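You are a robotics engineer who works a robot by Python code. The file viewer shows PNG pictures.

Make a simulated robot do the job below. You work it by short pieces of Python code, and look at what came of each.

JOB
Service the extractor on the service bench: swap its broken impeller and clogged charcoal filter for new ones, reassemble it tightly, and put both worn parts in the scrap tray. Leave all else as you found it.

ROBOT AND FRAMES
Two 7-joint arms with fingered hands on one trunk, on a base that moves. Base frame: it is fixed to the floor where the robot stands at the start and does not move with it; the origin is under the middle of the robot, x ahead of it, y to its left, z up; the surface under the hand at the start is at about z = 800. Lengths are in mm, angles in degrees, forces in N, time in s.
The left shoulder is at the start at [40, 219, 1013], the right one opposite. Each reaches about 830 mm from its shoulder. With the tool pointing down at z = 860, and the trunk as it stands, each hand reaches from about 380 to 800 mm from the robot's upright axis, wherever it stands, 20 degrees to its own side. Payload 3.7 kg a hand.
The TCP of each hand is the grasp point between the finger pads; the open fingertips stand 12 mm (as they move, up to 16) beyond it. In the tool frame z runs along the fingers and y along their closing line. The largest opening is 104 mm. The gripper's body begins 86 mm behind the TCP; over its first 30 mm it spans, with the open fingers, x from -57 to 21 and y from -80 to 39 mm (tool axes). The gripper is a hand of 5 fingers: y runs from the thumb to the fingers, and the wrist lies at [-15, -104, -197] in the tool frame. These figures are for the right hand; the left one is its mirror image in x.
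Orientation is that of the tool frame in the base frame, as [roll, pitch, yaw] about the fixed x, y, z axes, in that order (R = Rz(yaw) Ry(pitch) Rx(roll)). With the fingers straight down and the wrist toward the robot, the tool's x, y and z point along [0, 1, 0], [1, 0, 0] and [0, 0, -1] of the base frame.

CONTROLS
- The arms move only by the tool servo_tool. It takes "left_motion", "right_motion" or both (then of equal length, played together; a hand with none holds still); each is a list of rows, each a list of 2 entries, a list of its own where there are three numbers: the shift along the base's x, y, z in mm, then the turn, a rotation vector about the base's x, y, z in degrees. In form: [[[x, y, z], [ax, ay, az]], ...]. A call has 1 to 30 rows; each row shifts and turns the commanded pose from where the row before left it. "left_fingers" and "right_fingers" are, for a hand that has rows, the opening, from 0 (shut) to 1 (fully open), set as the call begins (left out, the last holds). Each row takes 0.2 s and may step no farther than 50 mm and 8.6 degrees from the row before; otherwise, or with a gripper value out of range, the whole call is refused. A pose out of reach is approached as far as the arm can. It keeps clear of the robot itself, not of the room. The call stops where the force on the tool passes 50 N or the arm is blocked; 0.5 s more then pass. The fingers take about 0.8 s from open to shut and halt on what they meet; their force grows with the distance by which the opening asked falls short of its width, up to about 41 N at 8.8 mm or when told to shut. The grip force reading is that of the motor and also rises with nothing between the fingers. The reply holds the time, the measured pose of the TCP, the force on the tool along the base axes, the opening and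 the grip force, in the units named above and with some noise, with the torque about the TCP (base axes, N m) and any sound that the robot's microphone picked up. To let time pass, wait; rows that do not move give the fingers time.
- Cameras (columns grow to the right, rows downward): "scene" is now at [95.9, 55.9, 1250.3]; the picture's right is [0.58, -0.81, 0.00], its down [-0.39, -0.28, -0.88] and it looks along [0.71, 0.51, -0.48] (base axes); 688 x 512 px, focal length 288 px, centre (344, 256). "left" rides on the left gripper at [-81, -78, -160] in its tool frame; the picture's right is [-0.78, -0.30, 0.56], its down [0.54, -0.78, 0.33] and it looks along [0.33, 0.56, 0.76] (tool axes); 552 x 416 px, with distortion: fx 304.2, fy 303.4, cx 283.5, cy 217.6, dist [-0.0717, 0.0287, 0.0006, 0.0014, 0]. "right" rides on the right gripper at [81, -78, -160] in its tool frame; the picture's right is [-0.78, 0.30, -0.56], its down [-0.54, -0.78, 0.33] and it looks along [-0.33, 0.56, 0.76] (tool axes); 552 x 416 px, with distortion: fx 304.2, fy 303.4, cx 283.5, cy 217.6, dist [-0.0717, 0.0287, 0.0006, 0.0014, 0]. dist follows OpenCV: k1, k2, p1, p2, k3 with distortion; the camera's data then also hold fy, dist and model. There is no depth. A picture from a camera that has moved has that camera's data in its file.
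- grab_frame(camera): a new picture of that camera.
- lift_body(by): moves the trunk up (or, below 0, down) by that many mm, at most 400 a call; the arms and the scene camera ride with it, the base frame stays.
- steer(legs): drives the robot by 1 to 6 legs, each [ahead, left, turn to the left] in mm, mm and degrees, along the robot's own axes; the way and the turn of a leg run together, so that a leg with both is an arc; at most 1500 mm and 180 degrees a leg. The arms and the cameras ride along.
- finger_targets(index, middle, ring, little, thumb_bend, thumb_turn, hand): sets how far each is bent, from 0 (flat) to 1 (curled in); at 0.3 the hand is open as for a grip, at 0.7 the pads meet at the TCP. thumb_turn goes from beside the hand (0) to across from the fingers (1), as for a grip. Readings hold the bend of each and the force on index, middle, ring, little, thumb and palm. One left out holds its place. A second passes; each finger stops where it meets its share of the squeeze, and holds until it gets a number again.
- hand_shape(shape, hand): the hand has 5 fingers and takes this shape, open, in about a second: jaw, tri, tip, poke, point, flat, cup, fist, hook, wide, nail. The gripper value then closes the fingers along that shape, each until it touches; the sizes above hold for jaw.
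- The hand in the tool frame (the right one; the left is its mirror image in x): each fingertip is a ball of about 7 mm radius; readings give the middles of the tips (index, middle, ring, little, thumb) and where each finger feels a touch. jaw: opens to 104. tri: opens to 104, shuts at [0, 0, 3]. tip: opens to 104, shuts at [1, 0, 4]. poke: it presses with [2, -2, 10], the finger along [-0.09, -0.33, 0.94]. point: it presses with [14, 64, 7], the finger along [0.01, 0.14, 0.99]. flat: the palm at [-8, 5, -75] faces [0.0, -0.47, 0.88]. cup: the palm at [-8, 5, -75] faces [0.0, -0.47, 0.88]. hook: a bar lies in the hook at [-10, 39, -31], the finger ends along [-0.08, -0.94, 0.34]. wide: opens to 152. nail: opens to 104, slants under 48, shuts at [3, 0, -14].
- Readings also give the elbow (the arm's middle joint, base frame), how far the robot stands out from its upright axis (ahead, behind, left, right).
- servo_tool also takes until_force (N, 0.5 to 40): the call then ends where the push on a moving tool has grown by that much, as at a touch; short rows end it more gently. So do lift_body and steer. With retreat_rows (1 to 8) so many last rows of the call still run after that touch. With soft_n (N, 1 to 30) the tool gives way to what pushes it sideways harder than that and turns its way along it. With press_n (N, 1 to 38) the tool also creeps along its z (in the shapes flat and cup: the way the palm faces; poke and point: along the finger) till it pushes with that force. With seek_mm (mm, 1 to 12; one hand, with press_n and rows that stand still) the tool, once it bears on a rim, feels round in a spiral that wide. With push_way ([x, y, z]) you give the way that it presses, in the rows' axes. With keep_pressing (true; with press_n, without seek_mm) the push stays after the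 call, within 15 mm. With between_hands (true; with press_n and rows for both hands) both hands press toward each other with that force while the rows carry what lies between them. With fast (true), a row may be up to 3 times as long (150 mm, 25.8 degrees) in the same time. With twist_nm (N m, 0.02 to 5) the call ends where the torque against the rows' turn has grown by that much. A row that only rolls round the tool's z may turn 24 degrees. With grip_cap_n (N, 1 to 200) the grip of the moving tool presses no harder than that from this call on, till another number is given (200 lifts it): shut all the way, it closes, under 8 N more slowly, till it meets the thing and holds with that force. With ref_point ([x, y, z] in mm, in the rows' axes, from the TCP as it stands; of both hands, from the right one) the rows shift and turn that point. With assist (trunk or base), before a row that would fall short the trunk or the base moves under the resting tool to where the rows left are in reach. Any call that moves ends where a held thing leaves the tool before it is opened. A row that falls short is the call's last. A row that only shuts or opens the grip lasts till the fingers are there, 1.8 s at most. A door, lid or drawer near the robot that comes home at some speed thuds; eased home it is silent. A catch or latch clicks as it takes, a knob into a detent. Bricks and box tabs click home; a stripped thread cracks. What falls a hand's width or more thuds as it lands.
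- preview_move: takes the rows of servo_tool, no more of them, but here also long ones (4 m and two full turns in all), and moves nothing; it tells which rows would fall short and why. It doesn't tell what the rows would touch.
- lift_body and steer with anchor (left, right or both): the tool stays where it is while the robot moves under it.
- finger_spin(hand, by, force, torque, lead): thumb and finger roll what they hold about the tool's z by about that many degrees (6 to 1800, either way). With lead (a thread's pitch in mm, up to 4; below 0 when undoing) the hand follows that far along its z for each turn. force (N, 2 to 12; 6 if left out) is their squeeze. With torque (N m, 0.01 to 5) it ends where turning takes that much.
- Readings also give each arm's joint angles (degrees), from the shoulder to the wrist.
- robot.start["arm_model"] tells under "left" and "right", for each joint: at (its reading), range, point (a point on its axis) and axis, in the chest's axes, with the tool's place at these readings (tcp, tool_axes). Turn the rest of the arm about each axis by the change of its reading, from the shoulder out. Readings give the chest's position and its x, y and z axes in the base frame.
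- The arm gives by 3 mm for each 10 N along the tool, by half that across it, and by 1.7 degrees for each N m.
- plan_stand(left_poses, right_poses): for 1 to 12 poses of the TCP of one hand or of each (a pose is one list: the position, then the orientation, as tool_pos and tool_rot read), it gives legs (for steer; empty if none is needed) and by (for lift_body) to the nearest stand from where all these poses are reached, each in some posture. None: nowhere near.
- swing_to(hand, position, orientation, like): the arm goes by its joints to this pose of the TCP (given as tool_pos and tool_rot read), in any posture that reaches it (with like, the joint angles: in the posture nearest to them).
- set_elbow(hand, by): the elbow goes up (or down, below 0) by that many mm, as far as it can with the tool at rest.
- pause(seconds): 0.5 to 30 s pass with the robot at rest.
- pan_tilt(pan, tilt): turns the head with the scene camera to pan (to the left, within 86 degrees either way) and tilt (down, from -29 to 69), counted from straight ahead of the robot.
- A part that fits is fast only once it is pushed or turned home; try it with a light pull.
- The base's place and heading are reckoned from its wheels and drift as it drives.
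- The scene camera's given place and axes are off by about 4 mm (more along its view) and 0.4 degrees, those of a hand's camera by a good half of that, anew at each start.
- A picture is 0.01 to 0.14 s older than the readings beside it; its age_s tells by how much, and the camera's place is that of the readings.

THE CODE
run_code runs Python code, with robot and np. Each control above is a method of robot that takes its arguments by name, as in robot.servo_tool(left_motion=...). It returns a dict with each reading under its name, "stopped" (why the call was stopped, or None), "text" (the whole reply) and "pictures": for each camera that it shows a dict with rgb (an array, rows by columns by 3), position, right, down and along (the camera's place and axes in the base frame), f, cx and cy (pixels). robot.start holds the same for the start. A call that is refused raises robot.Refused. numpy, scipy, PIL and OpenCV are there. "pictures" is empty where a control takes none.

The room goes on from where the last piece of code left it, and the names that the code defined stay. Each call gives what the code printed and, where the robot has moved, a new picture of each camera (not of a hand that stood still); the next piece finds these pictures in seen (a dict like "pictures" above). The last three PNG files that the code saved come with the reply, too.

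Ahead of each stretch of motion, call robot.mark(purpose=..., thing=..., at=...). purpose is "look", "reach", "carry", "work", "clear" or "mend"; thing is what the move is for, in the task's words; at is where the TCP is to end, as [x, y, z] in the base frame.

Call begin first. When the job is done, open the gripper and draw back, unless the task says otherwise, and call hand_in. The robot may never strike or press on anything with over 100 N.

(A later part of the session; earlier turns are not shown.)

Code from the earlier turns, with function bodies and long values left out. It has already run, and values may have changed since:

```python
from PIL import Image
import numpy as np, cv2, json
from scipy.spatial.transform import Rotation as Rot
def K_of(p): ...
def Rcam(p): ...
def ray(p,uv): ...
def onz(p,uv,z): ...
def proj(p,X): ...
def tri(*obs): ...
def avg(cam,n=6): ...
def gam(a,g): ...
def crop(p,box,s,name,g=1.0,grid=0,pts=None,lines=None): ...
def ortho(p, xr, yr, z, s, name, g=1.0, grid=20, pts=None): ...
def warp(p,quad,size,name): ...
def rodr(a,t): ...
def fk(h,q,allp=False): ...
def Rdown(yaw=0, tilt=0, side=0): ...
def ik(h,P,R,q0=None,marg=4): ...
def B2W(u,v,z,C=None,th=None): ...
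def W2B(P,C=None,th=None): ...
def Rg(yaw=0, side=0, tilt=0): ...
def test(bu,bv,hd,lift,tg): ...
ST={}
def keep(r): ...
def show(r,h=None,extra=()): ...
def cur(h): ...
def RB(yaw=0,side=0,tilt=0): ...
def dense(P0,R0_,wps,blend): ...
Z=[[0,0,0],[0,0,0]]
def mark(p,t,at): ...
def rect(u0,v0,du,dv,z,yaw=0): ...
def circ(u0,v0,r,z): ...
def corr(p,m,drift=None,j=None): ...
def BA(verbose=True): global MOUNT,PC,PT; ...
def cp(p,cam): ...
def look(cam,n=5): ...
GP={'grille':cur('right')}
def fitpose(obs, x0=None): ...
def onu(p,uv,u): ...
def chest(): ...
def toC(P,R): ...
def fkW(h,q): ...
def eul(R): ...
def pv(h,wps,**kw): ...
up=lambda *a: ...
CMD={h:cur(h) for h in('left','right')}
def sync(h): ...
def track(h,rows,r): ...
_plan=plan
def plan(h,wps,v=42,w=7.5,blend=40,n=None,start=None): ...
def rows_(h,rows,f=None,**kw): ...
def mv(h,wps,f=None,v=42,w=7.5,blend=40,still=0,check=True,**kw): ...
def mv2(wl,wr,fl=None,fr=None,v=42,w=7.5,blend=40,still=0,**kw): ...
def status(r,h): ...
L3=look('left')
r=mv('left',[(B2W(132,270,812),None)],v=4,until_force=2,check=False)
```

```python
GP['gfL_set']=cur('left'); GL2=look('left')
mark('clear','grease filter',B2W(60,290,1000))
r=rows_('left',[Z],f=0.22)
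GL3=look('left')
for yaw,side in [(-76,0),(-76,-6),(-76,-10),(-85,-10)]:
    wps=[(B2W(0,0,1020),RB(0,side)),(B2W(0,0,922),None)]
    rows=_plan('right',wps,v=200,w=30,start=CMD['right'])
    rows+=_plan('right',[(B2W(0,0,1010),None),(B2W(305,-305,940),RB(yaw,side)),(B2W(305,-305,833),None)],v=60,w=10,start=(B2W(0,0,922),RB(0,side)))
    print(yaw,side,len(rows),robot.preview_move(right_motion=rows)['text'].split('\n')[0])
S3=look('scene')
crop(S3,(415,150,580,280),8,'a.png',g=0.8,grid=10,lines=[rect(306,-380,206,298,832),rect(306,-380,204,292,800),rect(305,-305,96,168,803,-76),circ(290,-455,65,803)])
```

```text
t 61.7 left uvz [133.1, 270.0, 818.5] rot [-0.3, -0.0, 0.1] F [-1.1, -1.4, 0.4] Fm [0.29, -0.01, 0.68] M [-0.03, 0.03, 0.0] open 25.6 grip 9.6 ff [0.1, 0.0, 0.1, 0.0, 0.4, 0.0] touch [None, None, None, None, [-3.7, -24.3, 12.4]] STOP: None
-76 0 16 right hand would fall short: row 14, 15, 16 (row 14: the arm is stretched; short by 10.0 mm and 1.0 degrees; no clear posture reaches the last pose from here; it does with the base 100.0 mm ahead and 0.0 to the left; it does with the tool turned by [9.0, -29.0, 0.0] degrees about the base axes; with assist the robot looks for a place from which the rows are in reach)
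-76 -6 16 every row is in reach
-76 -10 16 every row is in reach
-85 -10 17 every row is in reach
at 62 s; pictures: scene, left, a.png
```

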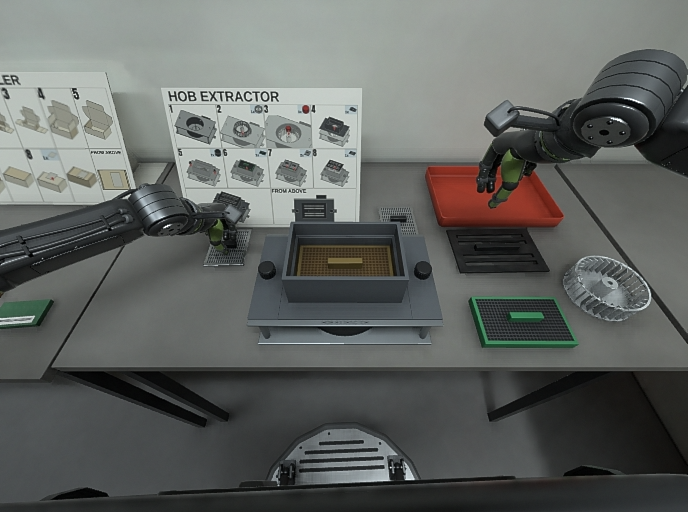

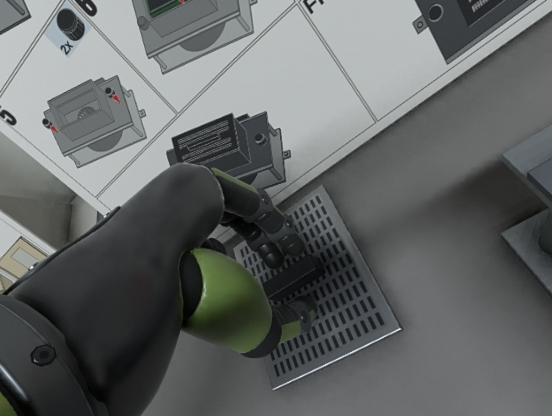

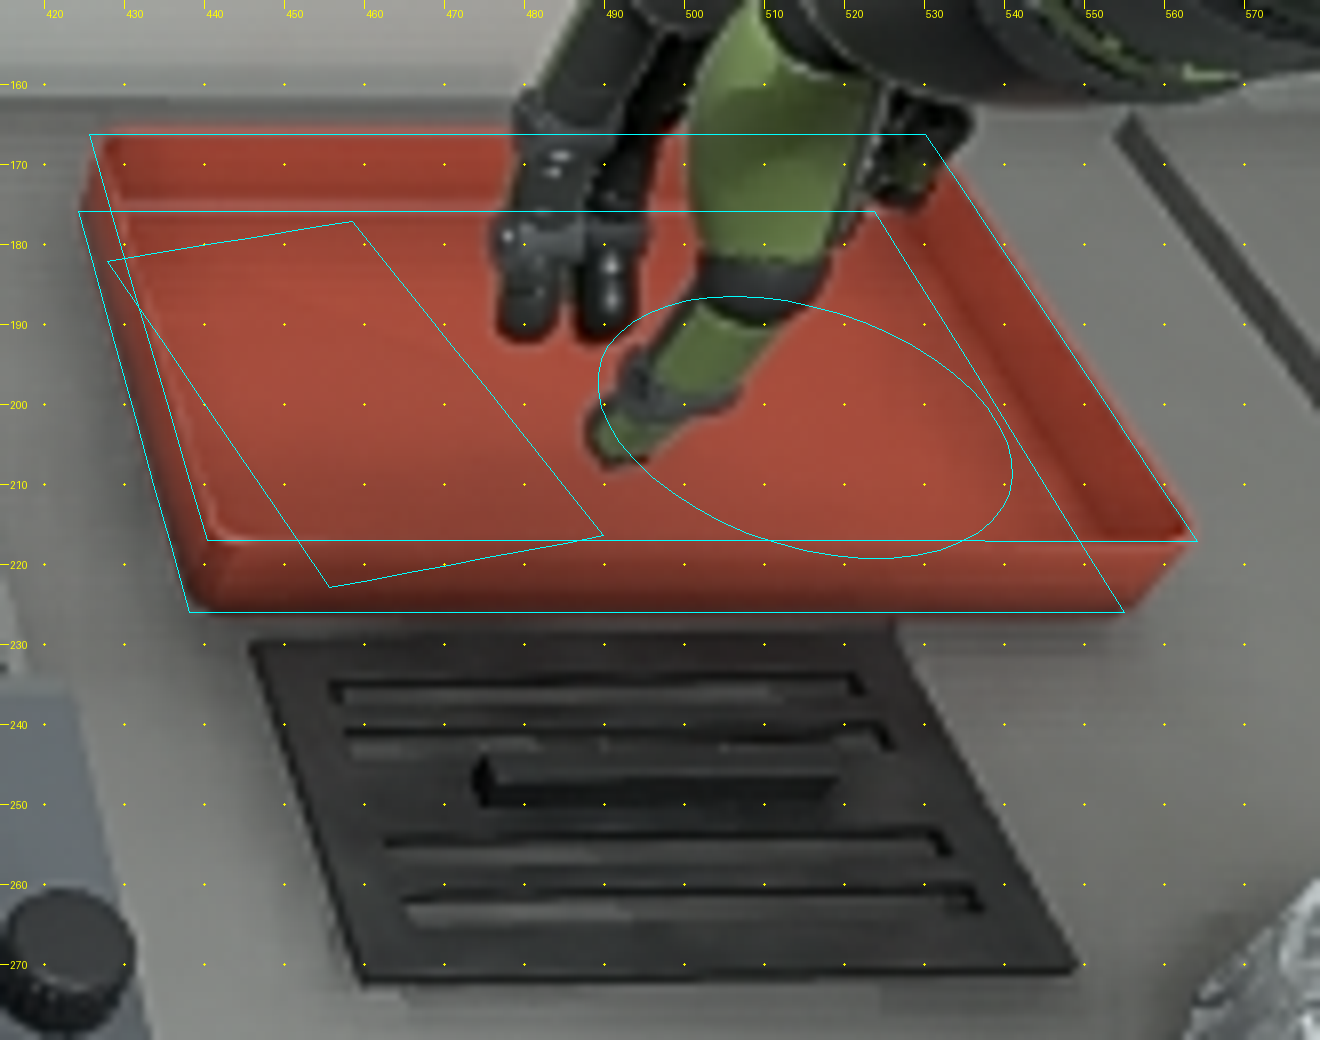

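```python
mark('reach','clogged charcoal filter',B2W(0,0,922.5))
r=mv2([(B2W(132,270,900),RB()),(B2W(20,290,990),RB())],[(B2W(0,0,1030),RB(0,-10)),(B2W(0,0,950),None)],fr=0.24,blend=45)
R4=look('right')
crop(R4,(60,120,400,416),3.8,'a.png',g=0.7,grid=10,lines=[rect(0,0,120,190,962),rect(0,0,12,60,926),rect(0,0,96,168,908)])
```

```text
t 62.4 left uvz [132.7, 269.3, 818.4] rot [-0.2, -0.0, 0.1] F [-0.4, -1.0, 1.6] Fm None M [-0.01, 0.01, 0.0] open 23.7 grip 0.0 ff [0.0, 0.1, 0.1, 0.1, 1.1, 0.0] touch [None, None, None, None, [-2.7, -22.2, 12.3]] STOP: stopped in row 2 (left hand): the held thing left the tool; the commanded pose is now the measured one
t 62.4 right uvz [88.9, -248.6, 999.6] rot [0.4, 0.4, -0.1] F [-0.4, -0.3, -0.2] Fm None M [0.0, 0.03, 0.0] open 24.0 grip 0.0 ff [0.0, 0.1, 0.1, 0.0, 0.0, 0.0] touch None STOP: stopped in row 2 (left hand): the held thing left the tool; the commanded pose is now the measured one
at 62 s; pictures: scene, a.png
```

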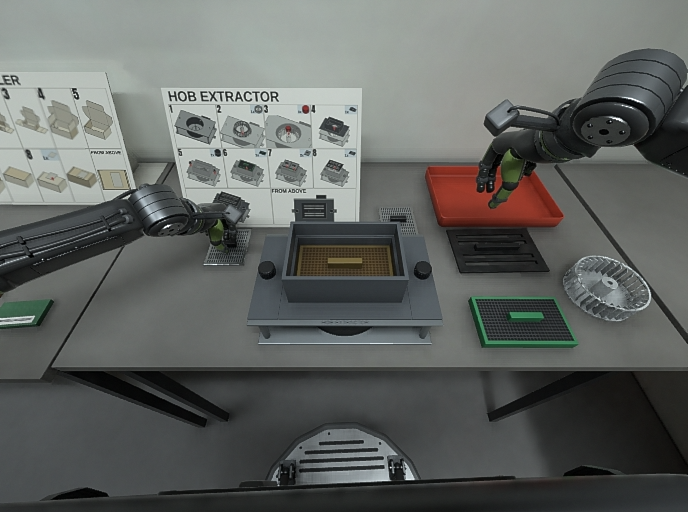

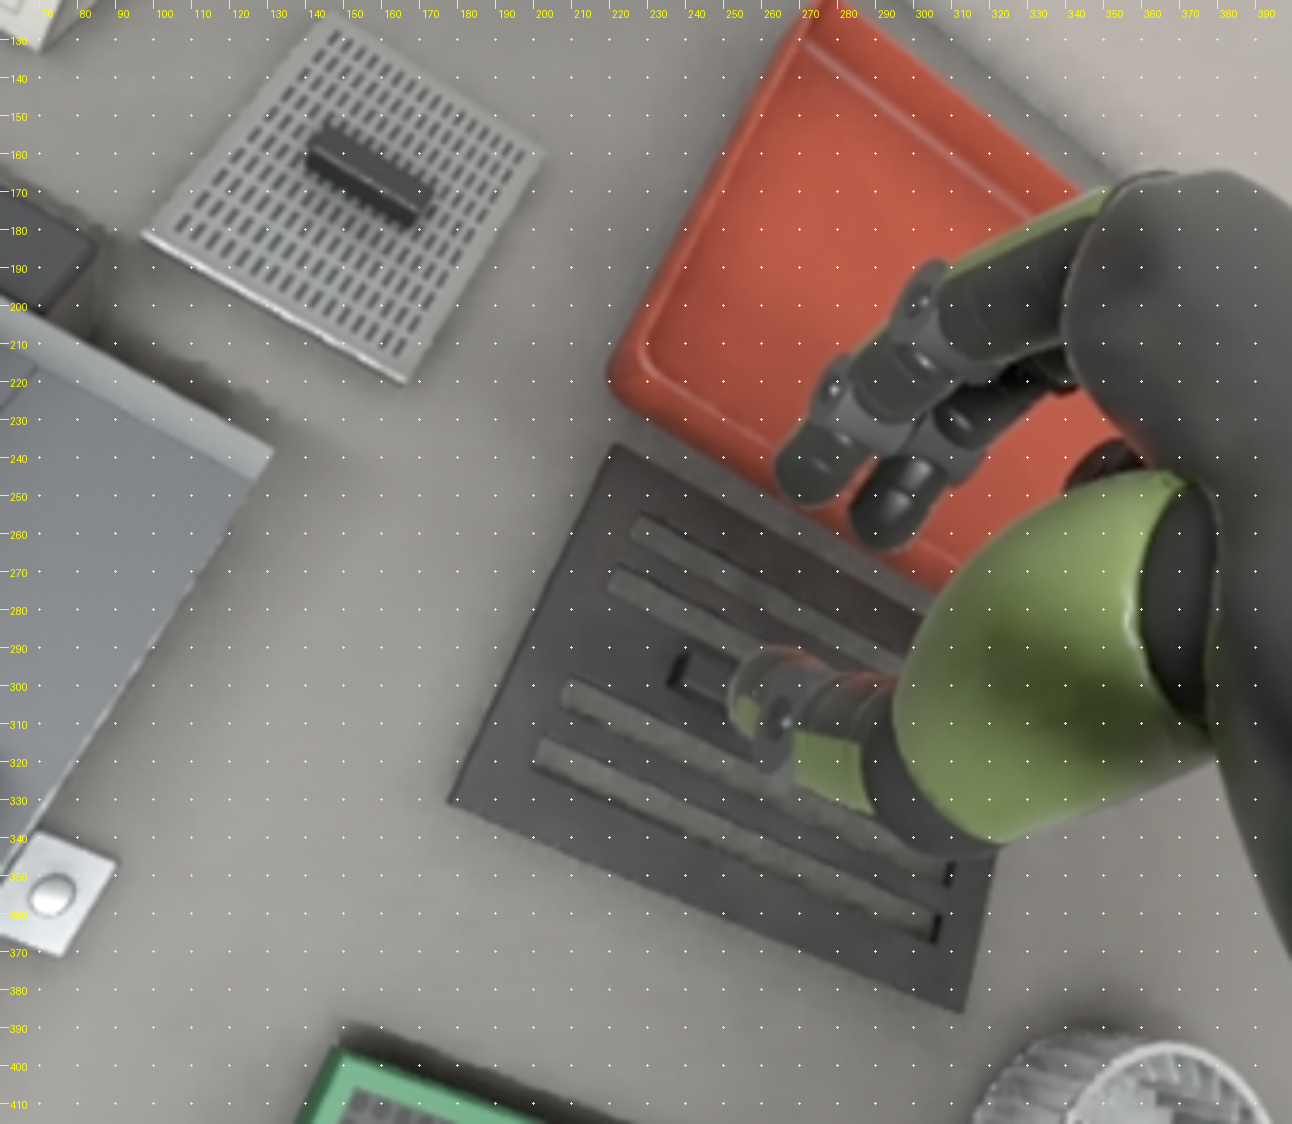

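```python
sync('left');sync('right')
r=mv2([(B2W(132,270,900),RB()),(B2W(20,290,990),RB())],[(B2W(0,0,1030),RB(0,-10)),(B2W(0,0,950),None)],blend=45)
R4=look('right')
crop(R4,(60,120,400,416),3.8,'a.png',g=0.7,grid=10,lines=[rect(0,0,120,190,962),rect(0,0,12,60,926),rect(0,0,96,168,908)])
```

```text
t 65.5 left uvz [17.4, 290.1, 990.5] rot [-0.3, -0.0, 0.1] F [0.7, 0.0, 0.7] Fm None M [-0.01, 0.0, -0.02] open 23.7 grip 0.1 ff [0.0, 0.0, 0.0, 0.1, 0.0, 0.0] touch None STOP: None
t 65.5 right uvz [-2.0, -2.2, 948.9] rot [9.8, 0.7, 0.0] F [-0.3, -0.1, 0.5] Fm None M [0.0, 0.01, 0.03] open 24.1 grip 0.1 ff [0.1, 0.1, 0.0, 0.0, 0.0, 0.0] touch None STOP: None
at 66 s; pictures: scene, right, left, a.png
```

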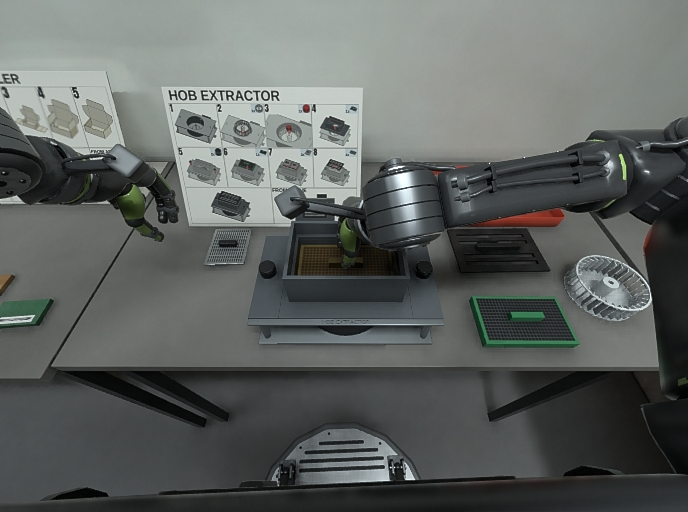

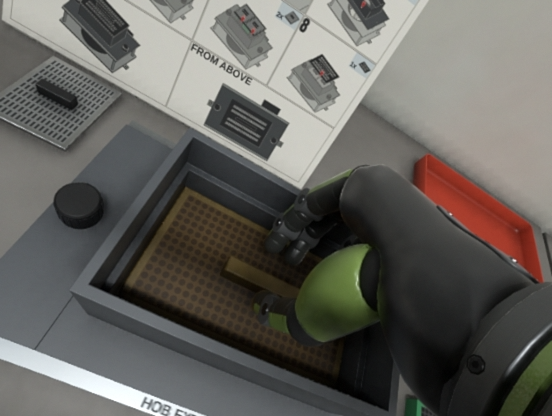

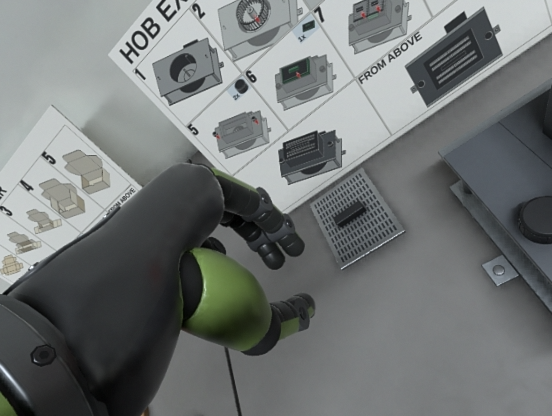

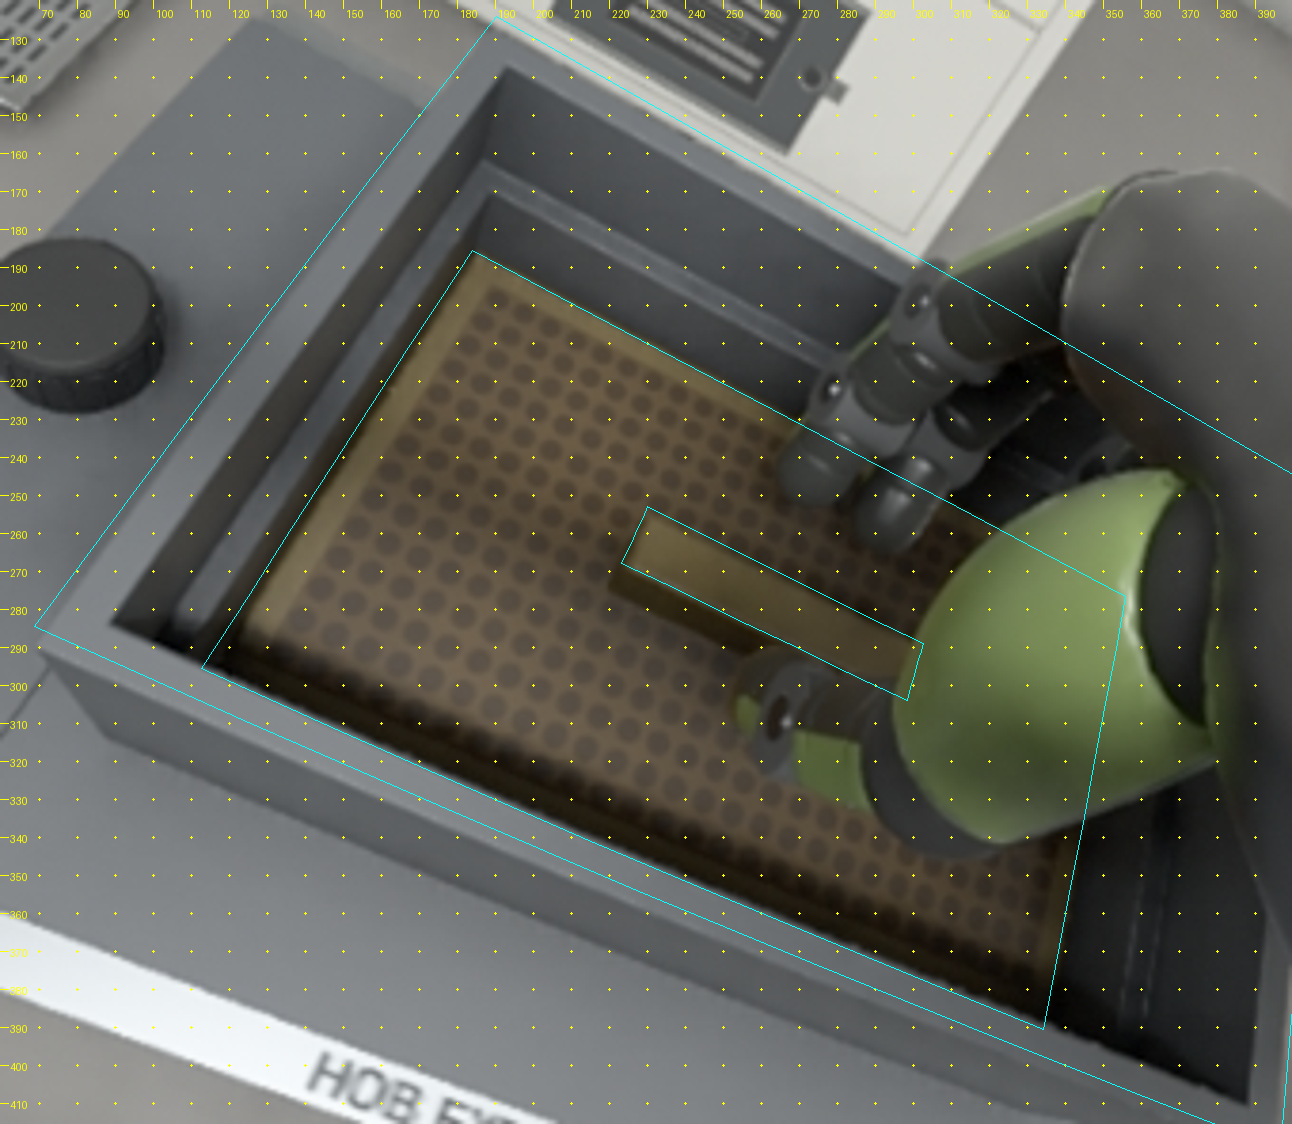

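```python
r=mv('right',[(B2W(0.5,0,922.5),RB(0,-10))],v=12,until_force=4)
r=rows_('right',[Z],f=0,grip_cap_n=18)
GP['oldf']=cur('right'); OF0=look('right')
mark('carry','clogged charcoal filter',B2W(305,-300,835))
r=rows_('right',up(3,6,10,14,18,20,12,4)+[Z,Z])
OF1=look('right')
im=Image.new('RGB',(1400,700)); im.paste(crop(OF0,(90,130,370,410),2.5,None,g=0.7,grid=20),(0,0)); im.paste(crop(OF1,(90,130,370,410),2.5,None,g=0.7,grid=20),(700,0)); im.save('a.png')
```

```text
t 67.6 right uvz [1.2, -0.6, 923.9] rot [9.8, 0.4, 0.3] F [-0.7, 0.2, 1.6] Fm None M [-0.03, -0.04, 0.03] open 23.4 grip 0.0 ff [0.0, 2.5, 0.0, 0.0, 0.0, 0.0] touch [None, [-13.5, 16.9, 12.0], None, None, None] STOP: stopped in row 4 (right hand): the force on the tool changed by as much as was asked; the commanded pose now lies on the row's line, as far along as the tool got
t 68.7 right uvz [1.3, -0.9, 923.7] rot [9.7, 0.8, 0.2] F [-0.9, -0.5, 1.3] Fm [0.13, 0.08, 1.84] M [0.0, -0.04, -0.01] open 6.5 grip 18.7 ff [5.9, 4.2, 0.0, 0.1, 10.1, 0.0] touch [[8.7, 3.8, 4.5], [-10.0, 5.1, 4.4], None, None, [-0.3, -7.7, 3.0]] STOP: None
t 71.0 right uvz [0.6, -0.7, 1010.5] rot [9.8, 0.7, 0.0] F [-0.6, 0.6, -2.8] Fm [0.02, -0.17, -2.76] M [-0.01, 0.0, -0.02] open 6.0 grip 17.7 ff [9.3, 7.3, 0.0, 0.0, 16.7, 0.1] touch [[7.5, 4.7, 3.8], [-10.1, 4.7, 3.3], None, None, [-1.3, -7.2, 3.3]] STOP: None
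at 71 s; pictures: scene, right, a.png
```

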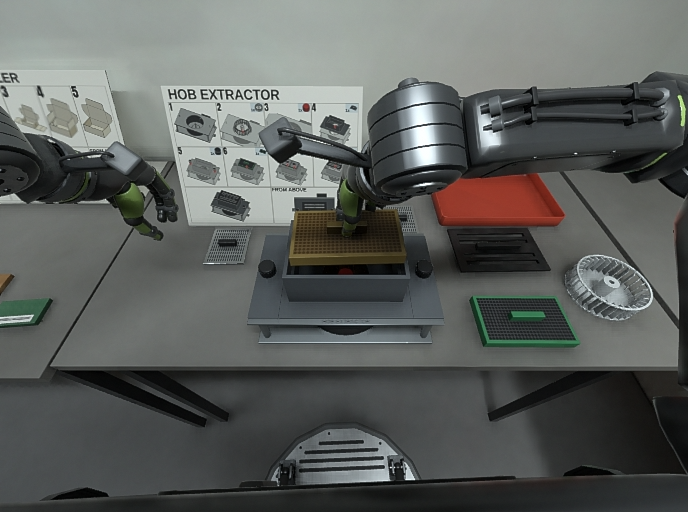

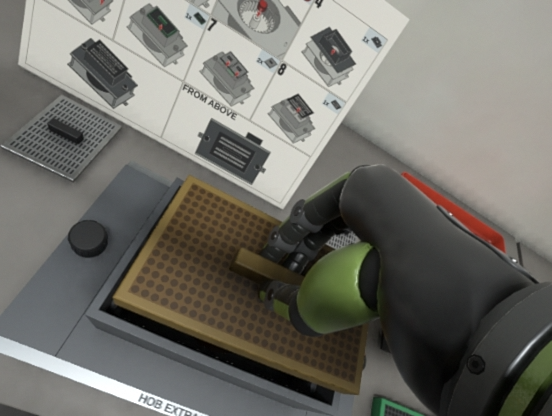

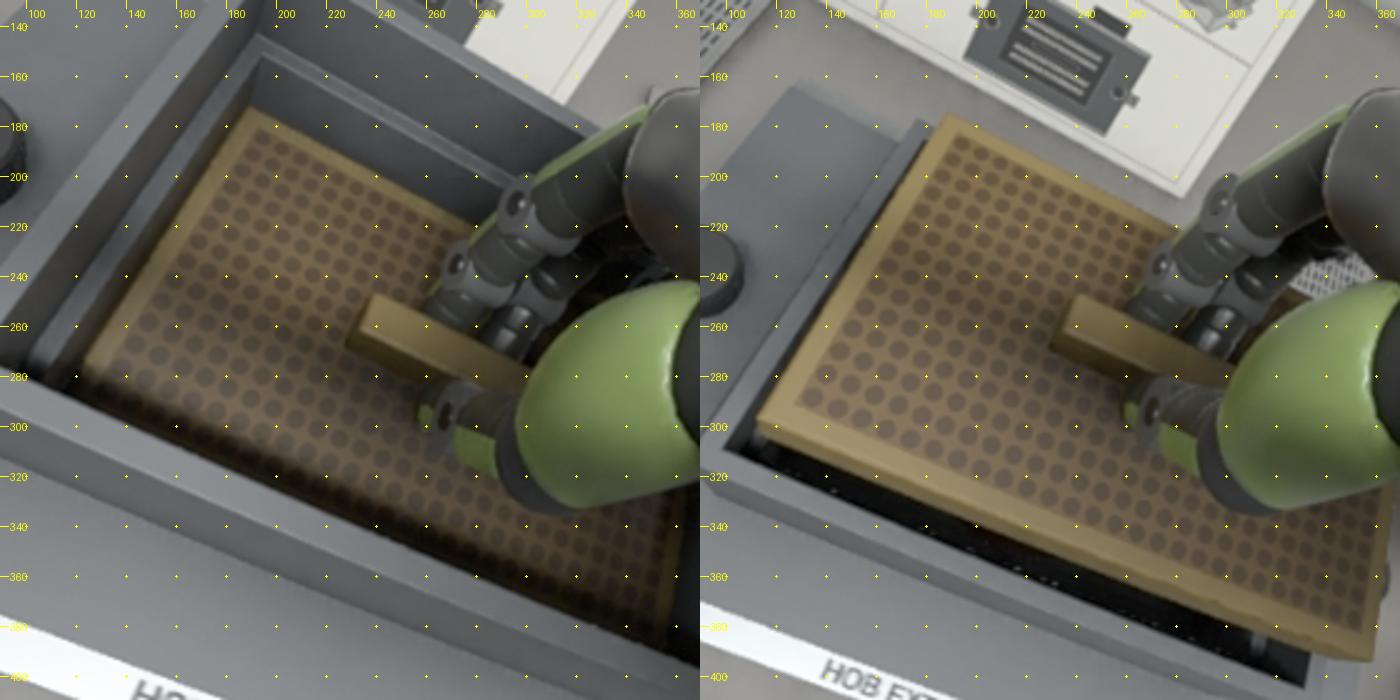

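```python
r=mv('right',[(B2W(140,-200,1012),RB(-35,-10)),(B2W(303,-302,930),RB(-86,-10)),(B2W(303,-302,878),None)],blend=70)
S4=look('scene');R5=look('right')
crop(S4,(400,130,580,280),7,'a.png',g=0.8,grid=10,lines=[rect(306,-380,206,298,832),rect(303,-302,96,168,865,-86),rect(303,-302,96,168,803,-86)])
crop(R5,(0,60,420,416),3,'b.png',g=0.8,grid=20,lines=[rect(306,-380,206,298,832),rect(303,-302,96,168,865,-86),rect(303,-302,96,168,803,-86)])
crop(S4,(270,210,420,310),9,'c.png',g=0.6,grid=10)
```

```text
t 75.4 right uvz [302.8, -302.0, 878.4] rot [10.3, 0.3, -86.1] F [-0.5, 0.3, -3.3] Fm None M [0.0, 0.0, -0.01] open 6.0 grip 18.7 ff [9.0, 7.5, 0.0, 0.0, 16.5, 0.1] touch [[8.3, 5.0, 3.8], [-10.6, 4.3, 2.6], None, None, [-0.8, -6.7, 2.2]] STOP: None
at 75 s; pictures: scene, right, a.png, b.png, c.png
```

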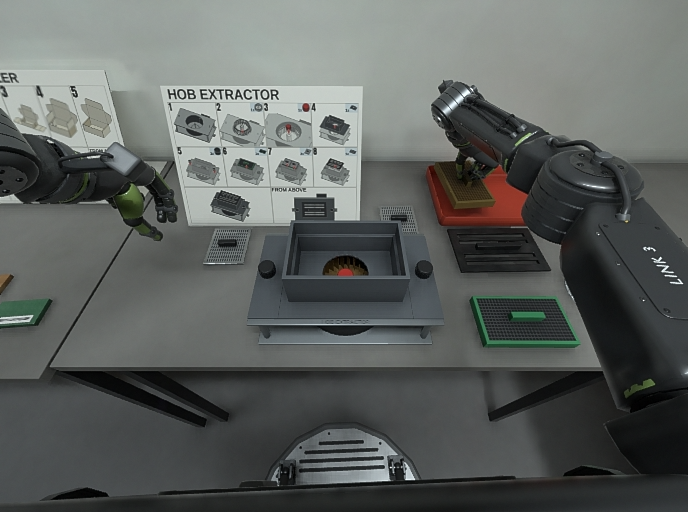

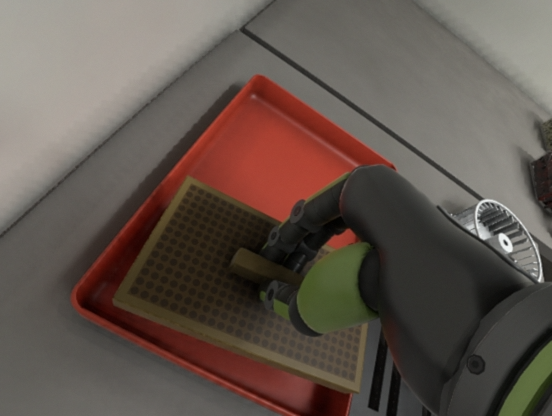

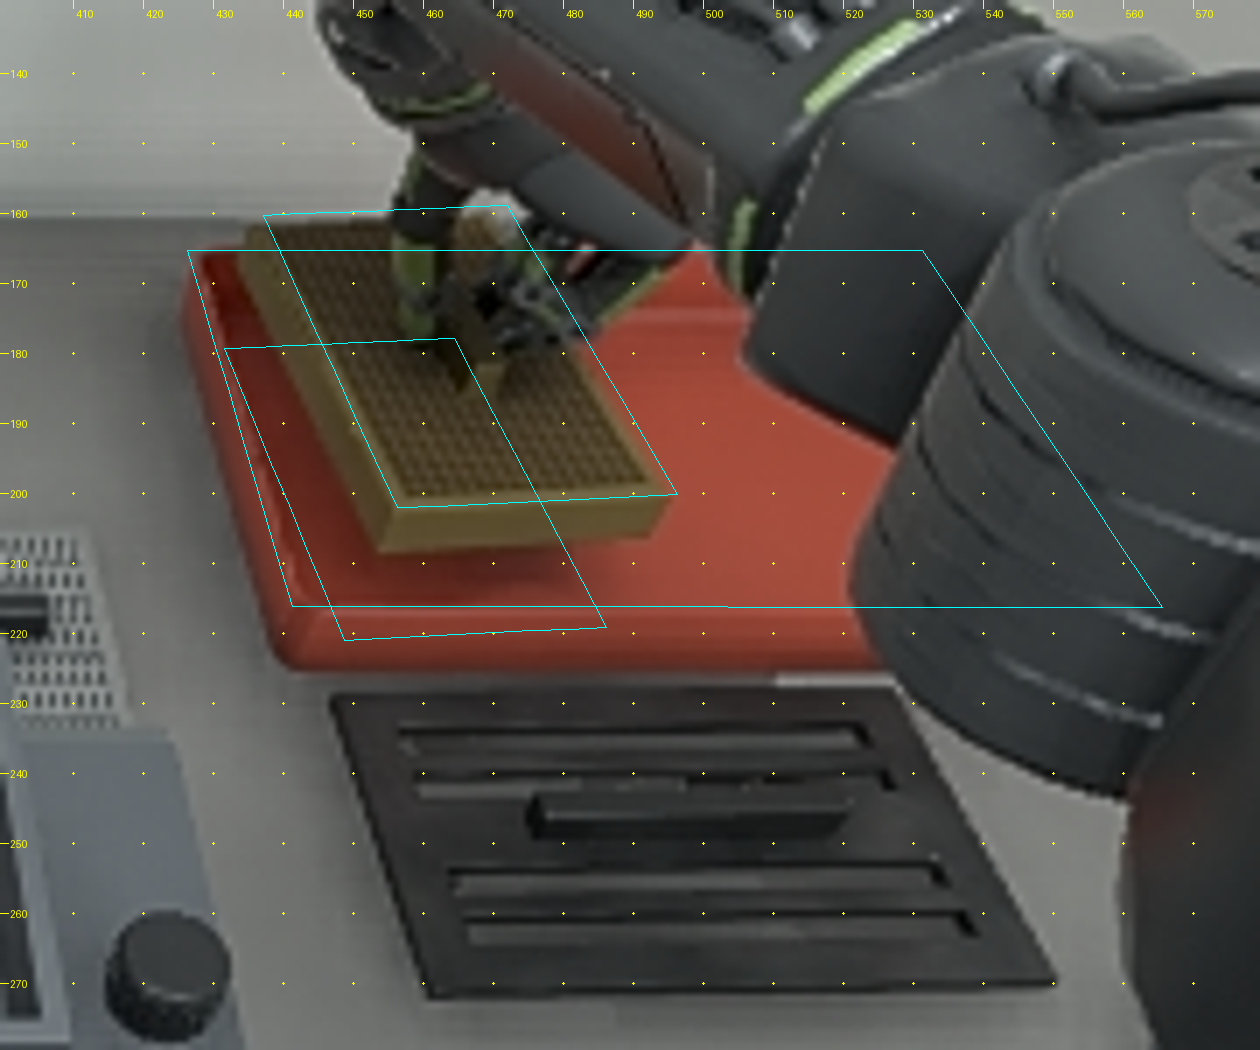

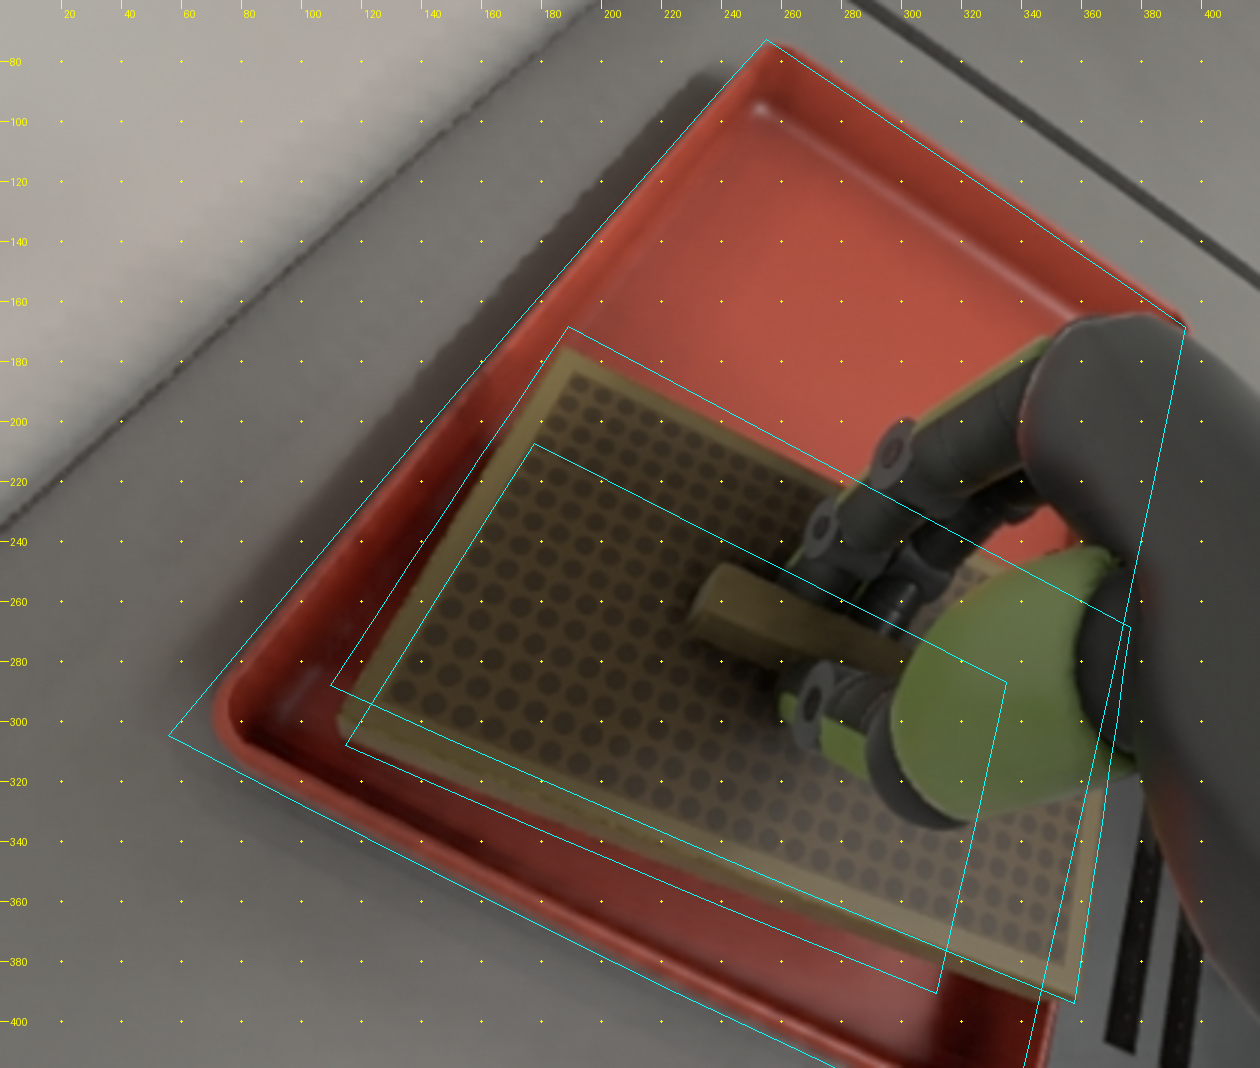

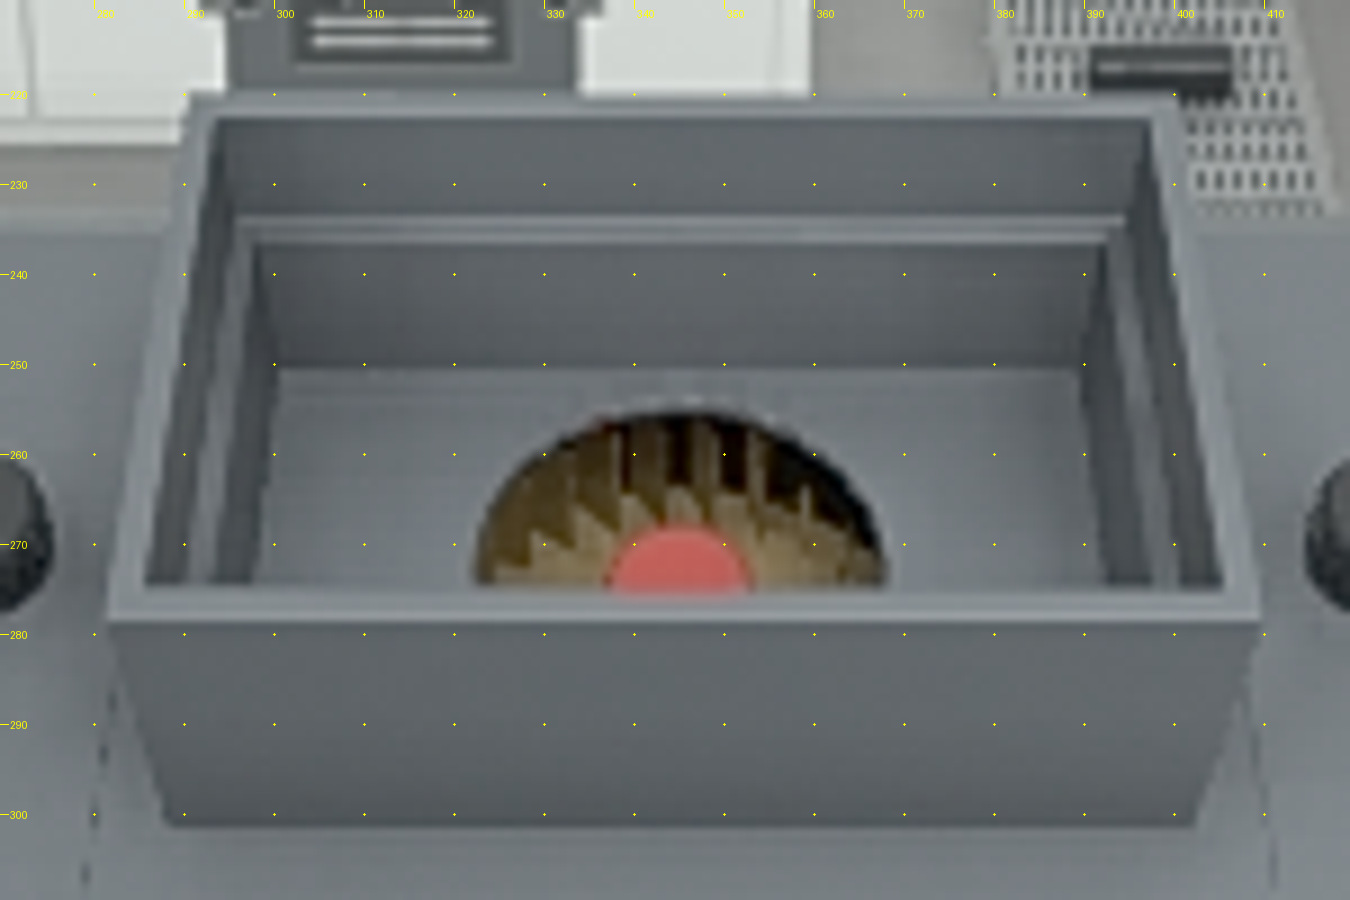

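```python
r=mv('right',[(B2W(303,-302,846),None)],v=16)
r=mv('right',[(B2W(303,-302,826),None)],v=4,until_force=3,check=False)
```

```text
t 76.6 right uvz [302.6, -302.3, 845.8] rot [10.3, 0.3, -86.2] F [-1.1, -0.9, -2.0] Fm None M [0.0, 0.02, -0.01] open 6.0 grip 18.2 ff [8.9, 7.6, 0.0, 0.0, 16.7, 0.1] touch [[8.5, 4.3, 3.7], [-10.0, 4.9, 2.4], None, None, [-0.5, -7.0, 3.6]] STOP: None
t 78.0 right uvz [302.8, -301.7, 838.5] rot [10.2, 0.3, -86.1] F [-0.5, 1.1, -2.0] Fm None M [-0.04, 0.03, 0.01] open 6.0 grip 18.0 ff [9.7, 7.3, 0.0, 0.0, 17.9, 0.0] touch [[8.1, 4.1, 4.4], [-10.2, 5.2, 2.7], None, None, [-0.7, -7.1, 2.9]] STOP: stopped in row 4 (right hand): the force on the tool changed by as much as was asked; the commanded pose now lies on the row's line, as far along as the tool got
at 78 s; pictures: scene, right
```

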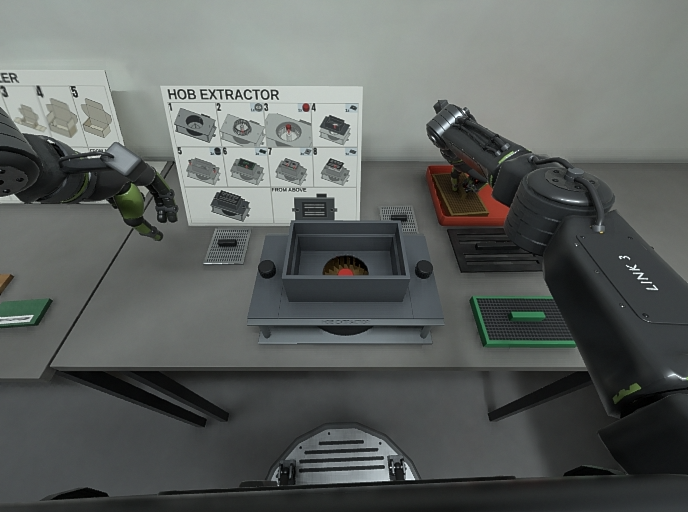

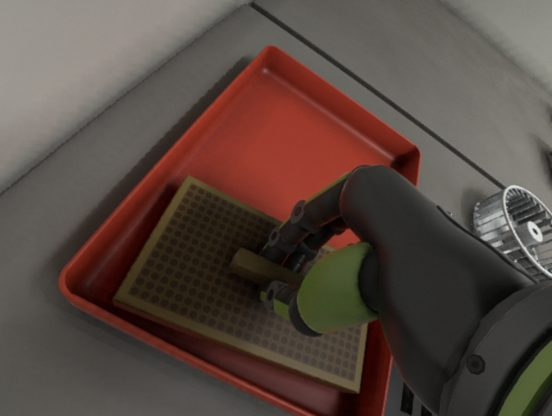

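```python
r=rows_('right',up(-2,-1))
mark('clear','clogged charcoal filter',B2W(303,-302,900))
r=rows_('right',[Z,Z],f=0.26)
r=robot.hand_shape(shape='tip',hand='left'); status(r,'left'); print(r['left_fingertips'])
mark('reach','cover knobs',B2W(0,140,904))
r=mv2([(B2W(0,150,975),RB()),(B2W(0,140,940),RB())],[(B2W(300,-300,915),RB(-86,-10)),(B2W(120,-220,975),RB(-35,-4)),(B2W(0,-140,965),RB())],fl=0.45,blend=50)
r=robot.hand_shape(shape='tip',hand='right'); status(r,'right'); print(r['right_fingertips'],r['left_fingertips'])
L5=look('left');R6=look('right')
crop(L5,(220,160,440,400),4,'a.png',g=0.6,grid=10,lines=[circ(0,140,14,908),circ(0,140,14,890),rect(0,0,120,190,962)])
crop(R6,(120,160,340,400),4,'b.png',g=0.6,grid=10,lines=[circ(0,-140,14,908),circ(0,-140,14,890),rect(0,0,120,190,962)])
```

```text
t 78.5 right uvz [301.8, -302.9, 840.1] rot [10.3, 0.3, -86.3] F [-0.5, -0.4, 3.7] Fm None M [0.0, -0.03, 0.01] open 6.3 grip 18.0 ff [10.3, 7.7, 0.0, 0.0, 18.3, 0.0] touch [[7.1, 3.9, 3.4], [-9.9, 4.6, 2.6], None, None, [-0.6, -6.3, 2.2]] STOP: None
t 80.8 right uvz [301.7, -303.1, 840.5] rot [10.2, 0.3, -86.1] F [-0.9, -0.6, -0.2] Fm [-0.11, 0.17, 0.06] M [0.01, 0.01, -0.02] open 27.1 grip 0.1 ff [0.0, 0.4, 0.1, 0.1, 0.0, 0.0] touch [None, [-12.1, 18.9, 12.4], None, None, None] STOP: None
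t 81.8 left uvz [17.5, 290.0, 990.8] rot [-0.3, -0.0, 0.1] F [1.3, 0.3, -0.9] Fm None M [0.01, 0.01, 0.01] open 102.7 grip 0.0 ff [0.0, 0.0, 0.0, 0.1, 0.0, 0.0] touch None STOP: None
[[-0.7, 57.1, 2.9], [9.1, -3.5, -43.6], [24.8, -7.2, -55.7], [37.2, -8.2, -62.8], [0.0, -57.5, 1.7]]
t 86.0 left uvz [-0.8, 139.5, 940.3] rot [-0.3, -0.0, 0.1] F [-0.2, 0.4, 0.8] Fm None M [0.01, -0.01, 0.0] open 46.7 grip 0.0 ff [0.0, 0.1, 0.1, 0.1, 0.1, 0.0] touch None STOP: None
t 86.0 right uvz [-0.4, -140.0, 961.4] rot [0.0, -0.0, -0.1] F [0.0, 0.6, 0.6] Fm None M [0.0, 0.0, 0.02] open 26.9 grip 0.1 ff [0.0, 0.0, 0.1, 0.0, 0.0, 0.0] touch None STOP: None
t 86.9 right uvz [-0.4, -140.0, 961.4] rot [0.0, -0.0, -0.1] F [0.0, -0.1, -0.4] Fm None M [-0.01, 0.01, 0.02] open 94.2 grip 0.1 ff [0.0, 0.0, 0.0, 0.0, 0.0, 0.1] touch None STOP: None
[[1.1, 58.2, 3.7], [-8.4, -4.8, -42.4], [-24.4, -7.1, -55.8], [-36.2, -9.0, -61.1], [0.2, -58.9, 1.8]] [[0.0, 30.1, 4.7], [9.4, -4.4, -47.1], [24.8, -7.2, -55.7], [36.5, -8.8, -62.4], [0.1, -30.8, 2.9]]
at 88 s; pictures: scene, right, left, a.png, b.png
```

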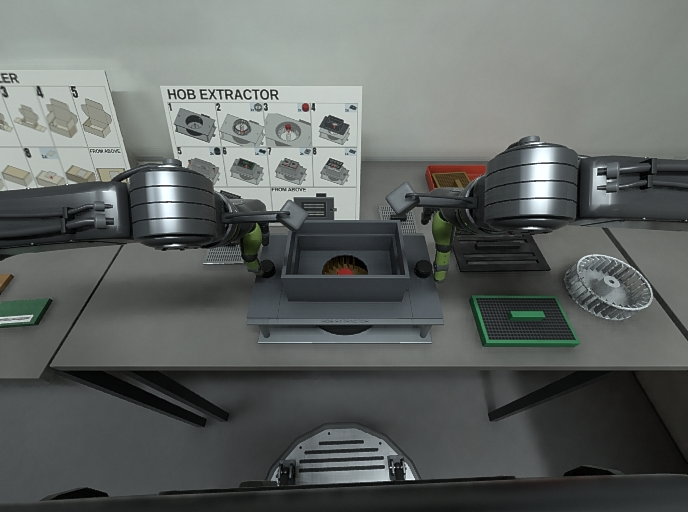

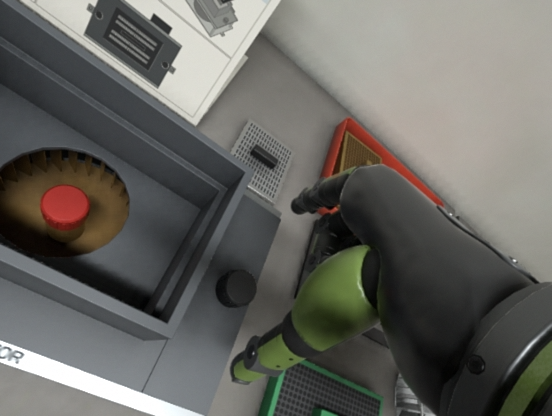

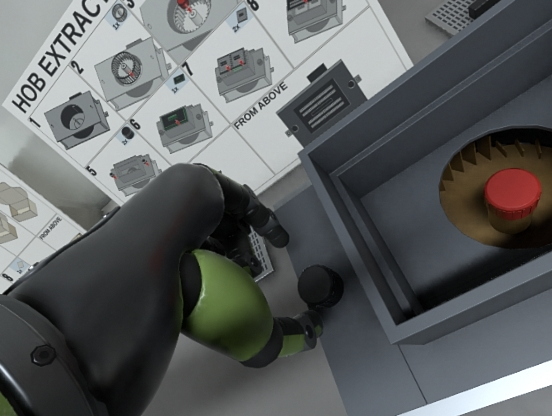

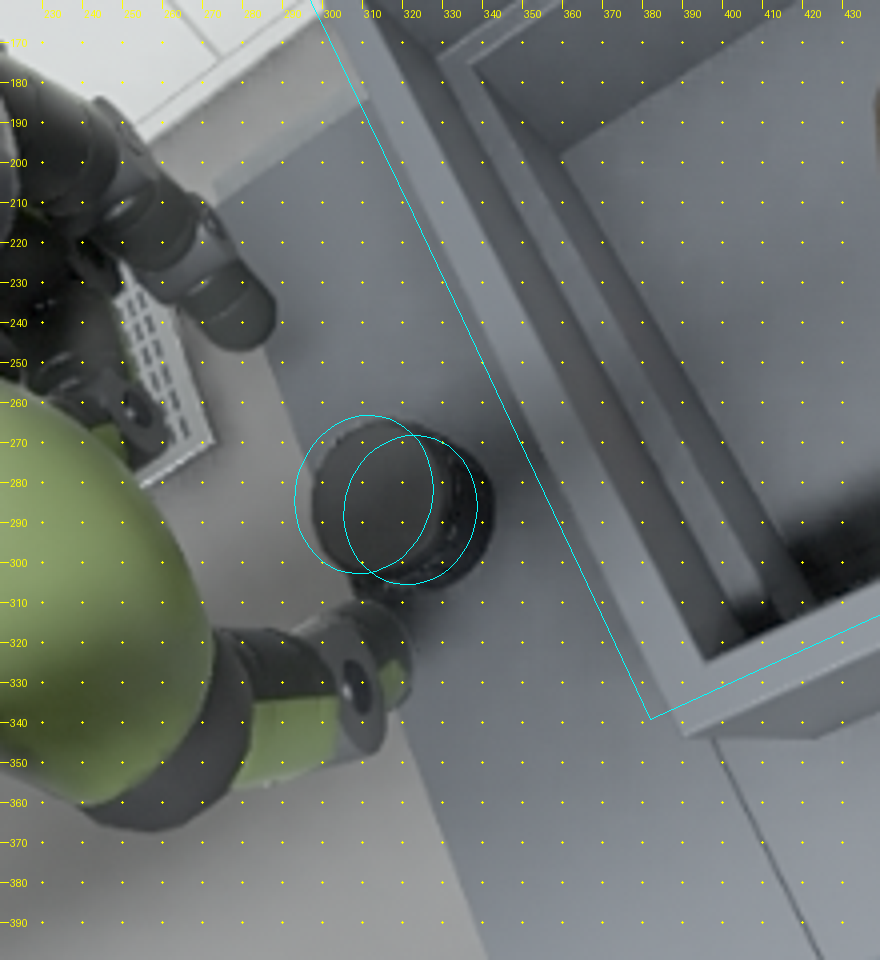

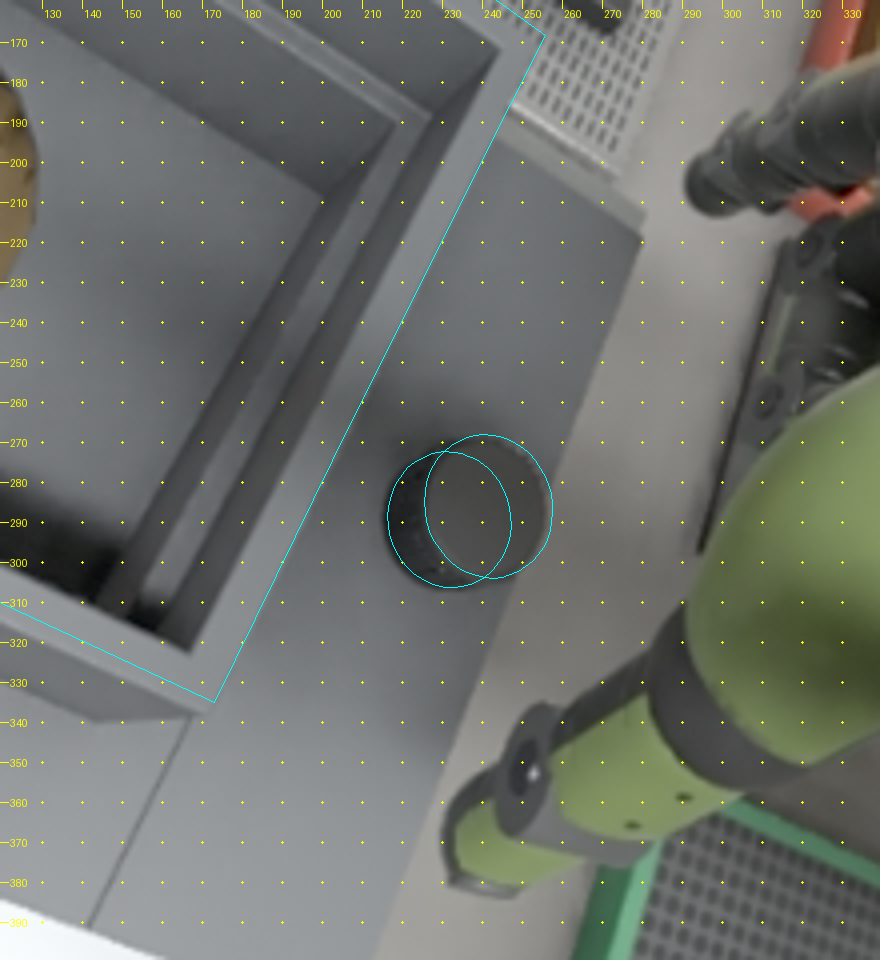

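```python
def tipcircles(p,h,idx=(0,4),r=7):
    P,R=cur(h); out=[]
    for i in idx:
        c=P+R@np.array(ST[h+'_fingertips'][i]); d=c-p['position']; d/=np.linalg.norm(d)
        a=np.cross(d,[0,0,1]);a/=np.linalg.norm(a);b=np.cross(d,a)
        out.append([c+r*(a*np.cos(t)+b*np.sin(t)) for t in np.linspace(0,2*np.pi,30)])
    return out
crop(L5,(240,190,345,365),6.5,'a.png',g=0.6,grid=10,lines=tipcircles(L5,'left'))
crop(R6,(205,170,330,400),5,'b.png',g=0.6,grid=10,lines=tipcircles(R6,'right'))
crop(L5,(260,0,552,416),3,'c.png',g=0.6,grid=10)
```

```text
at 88 s; pictures: a.png, b.png, c.png
```

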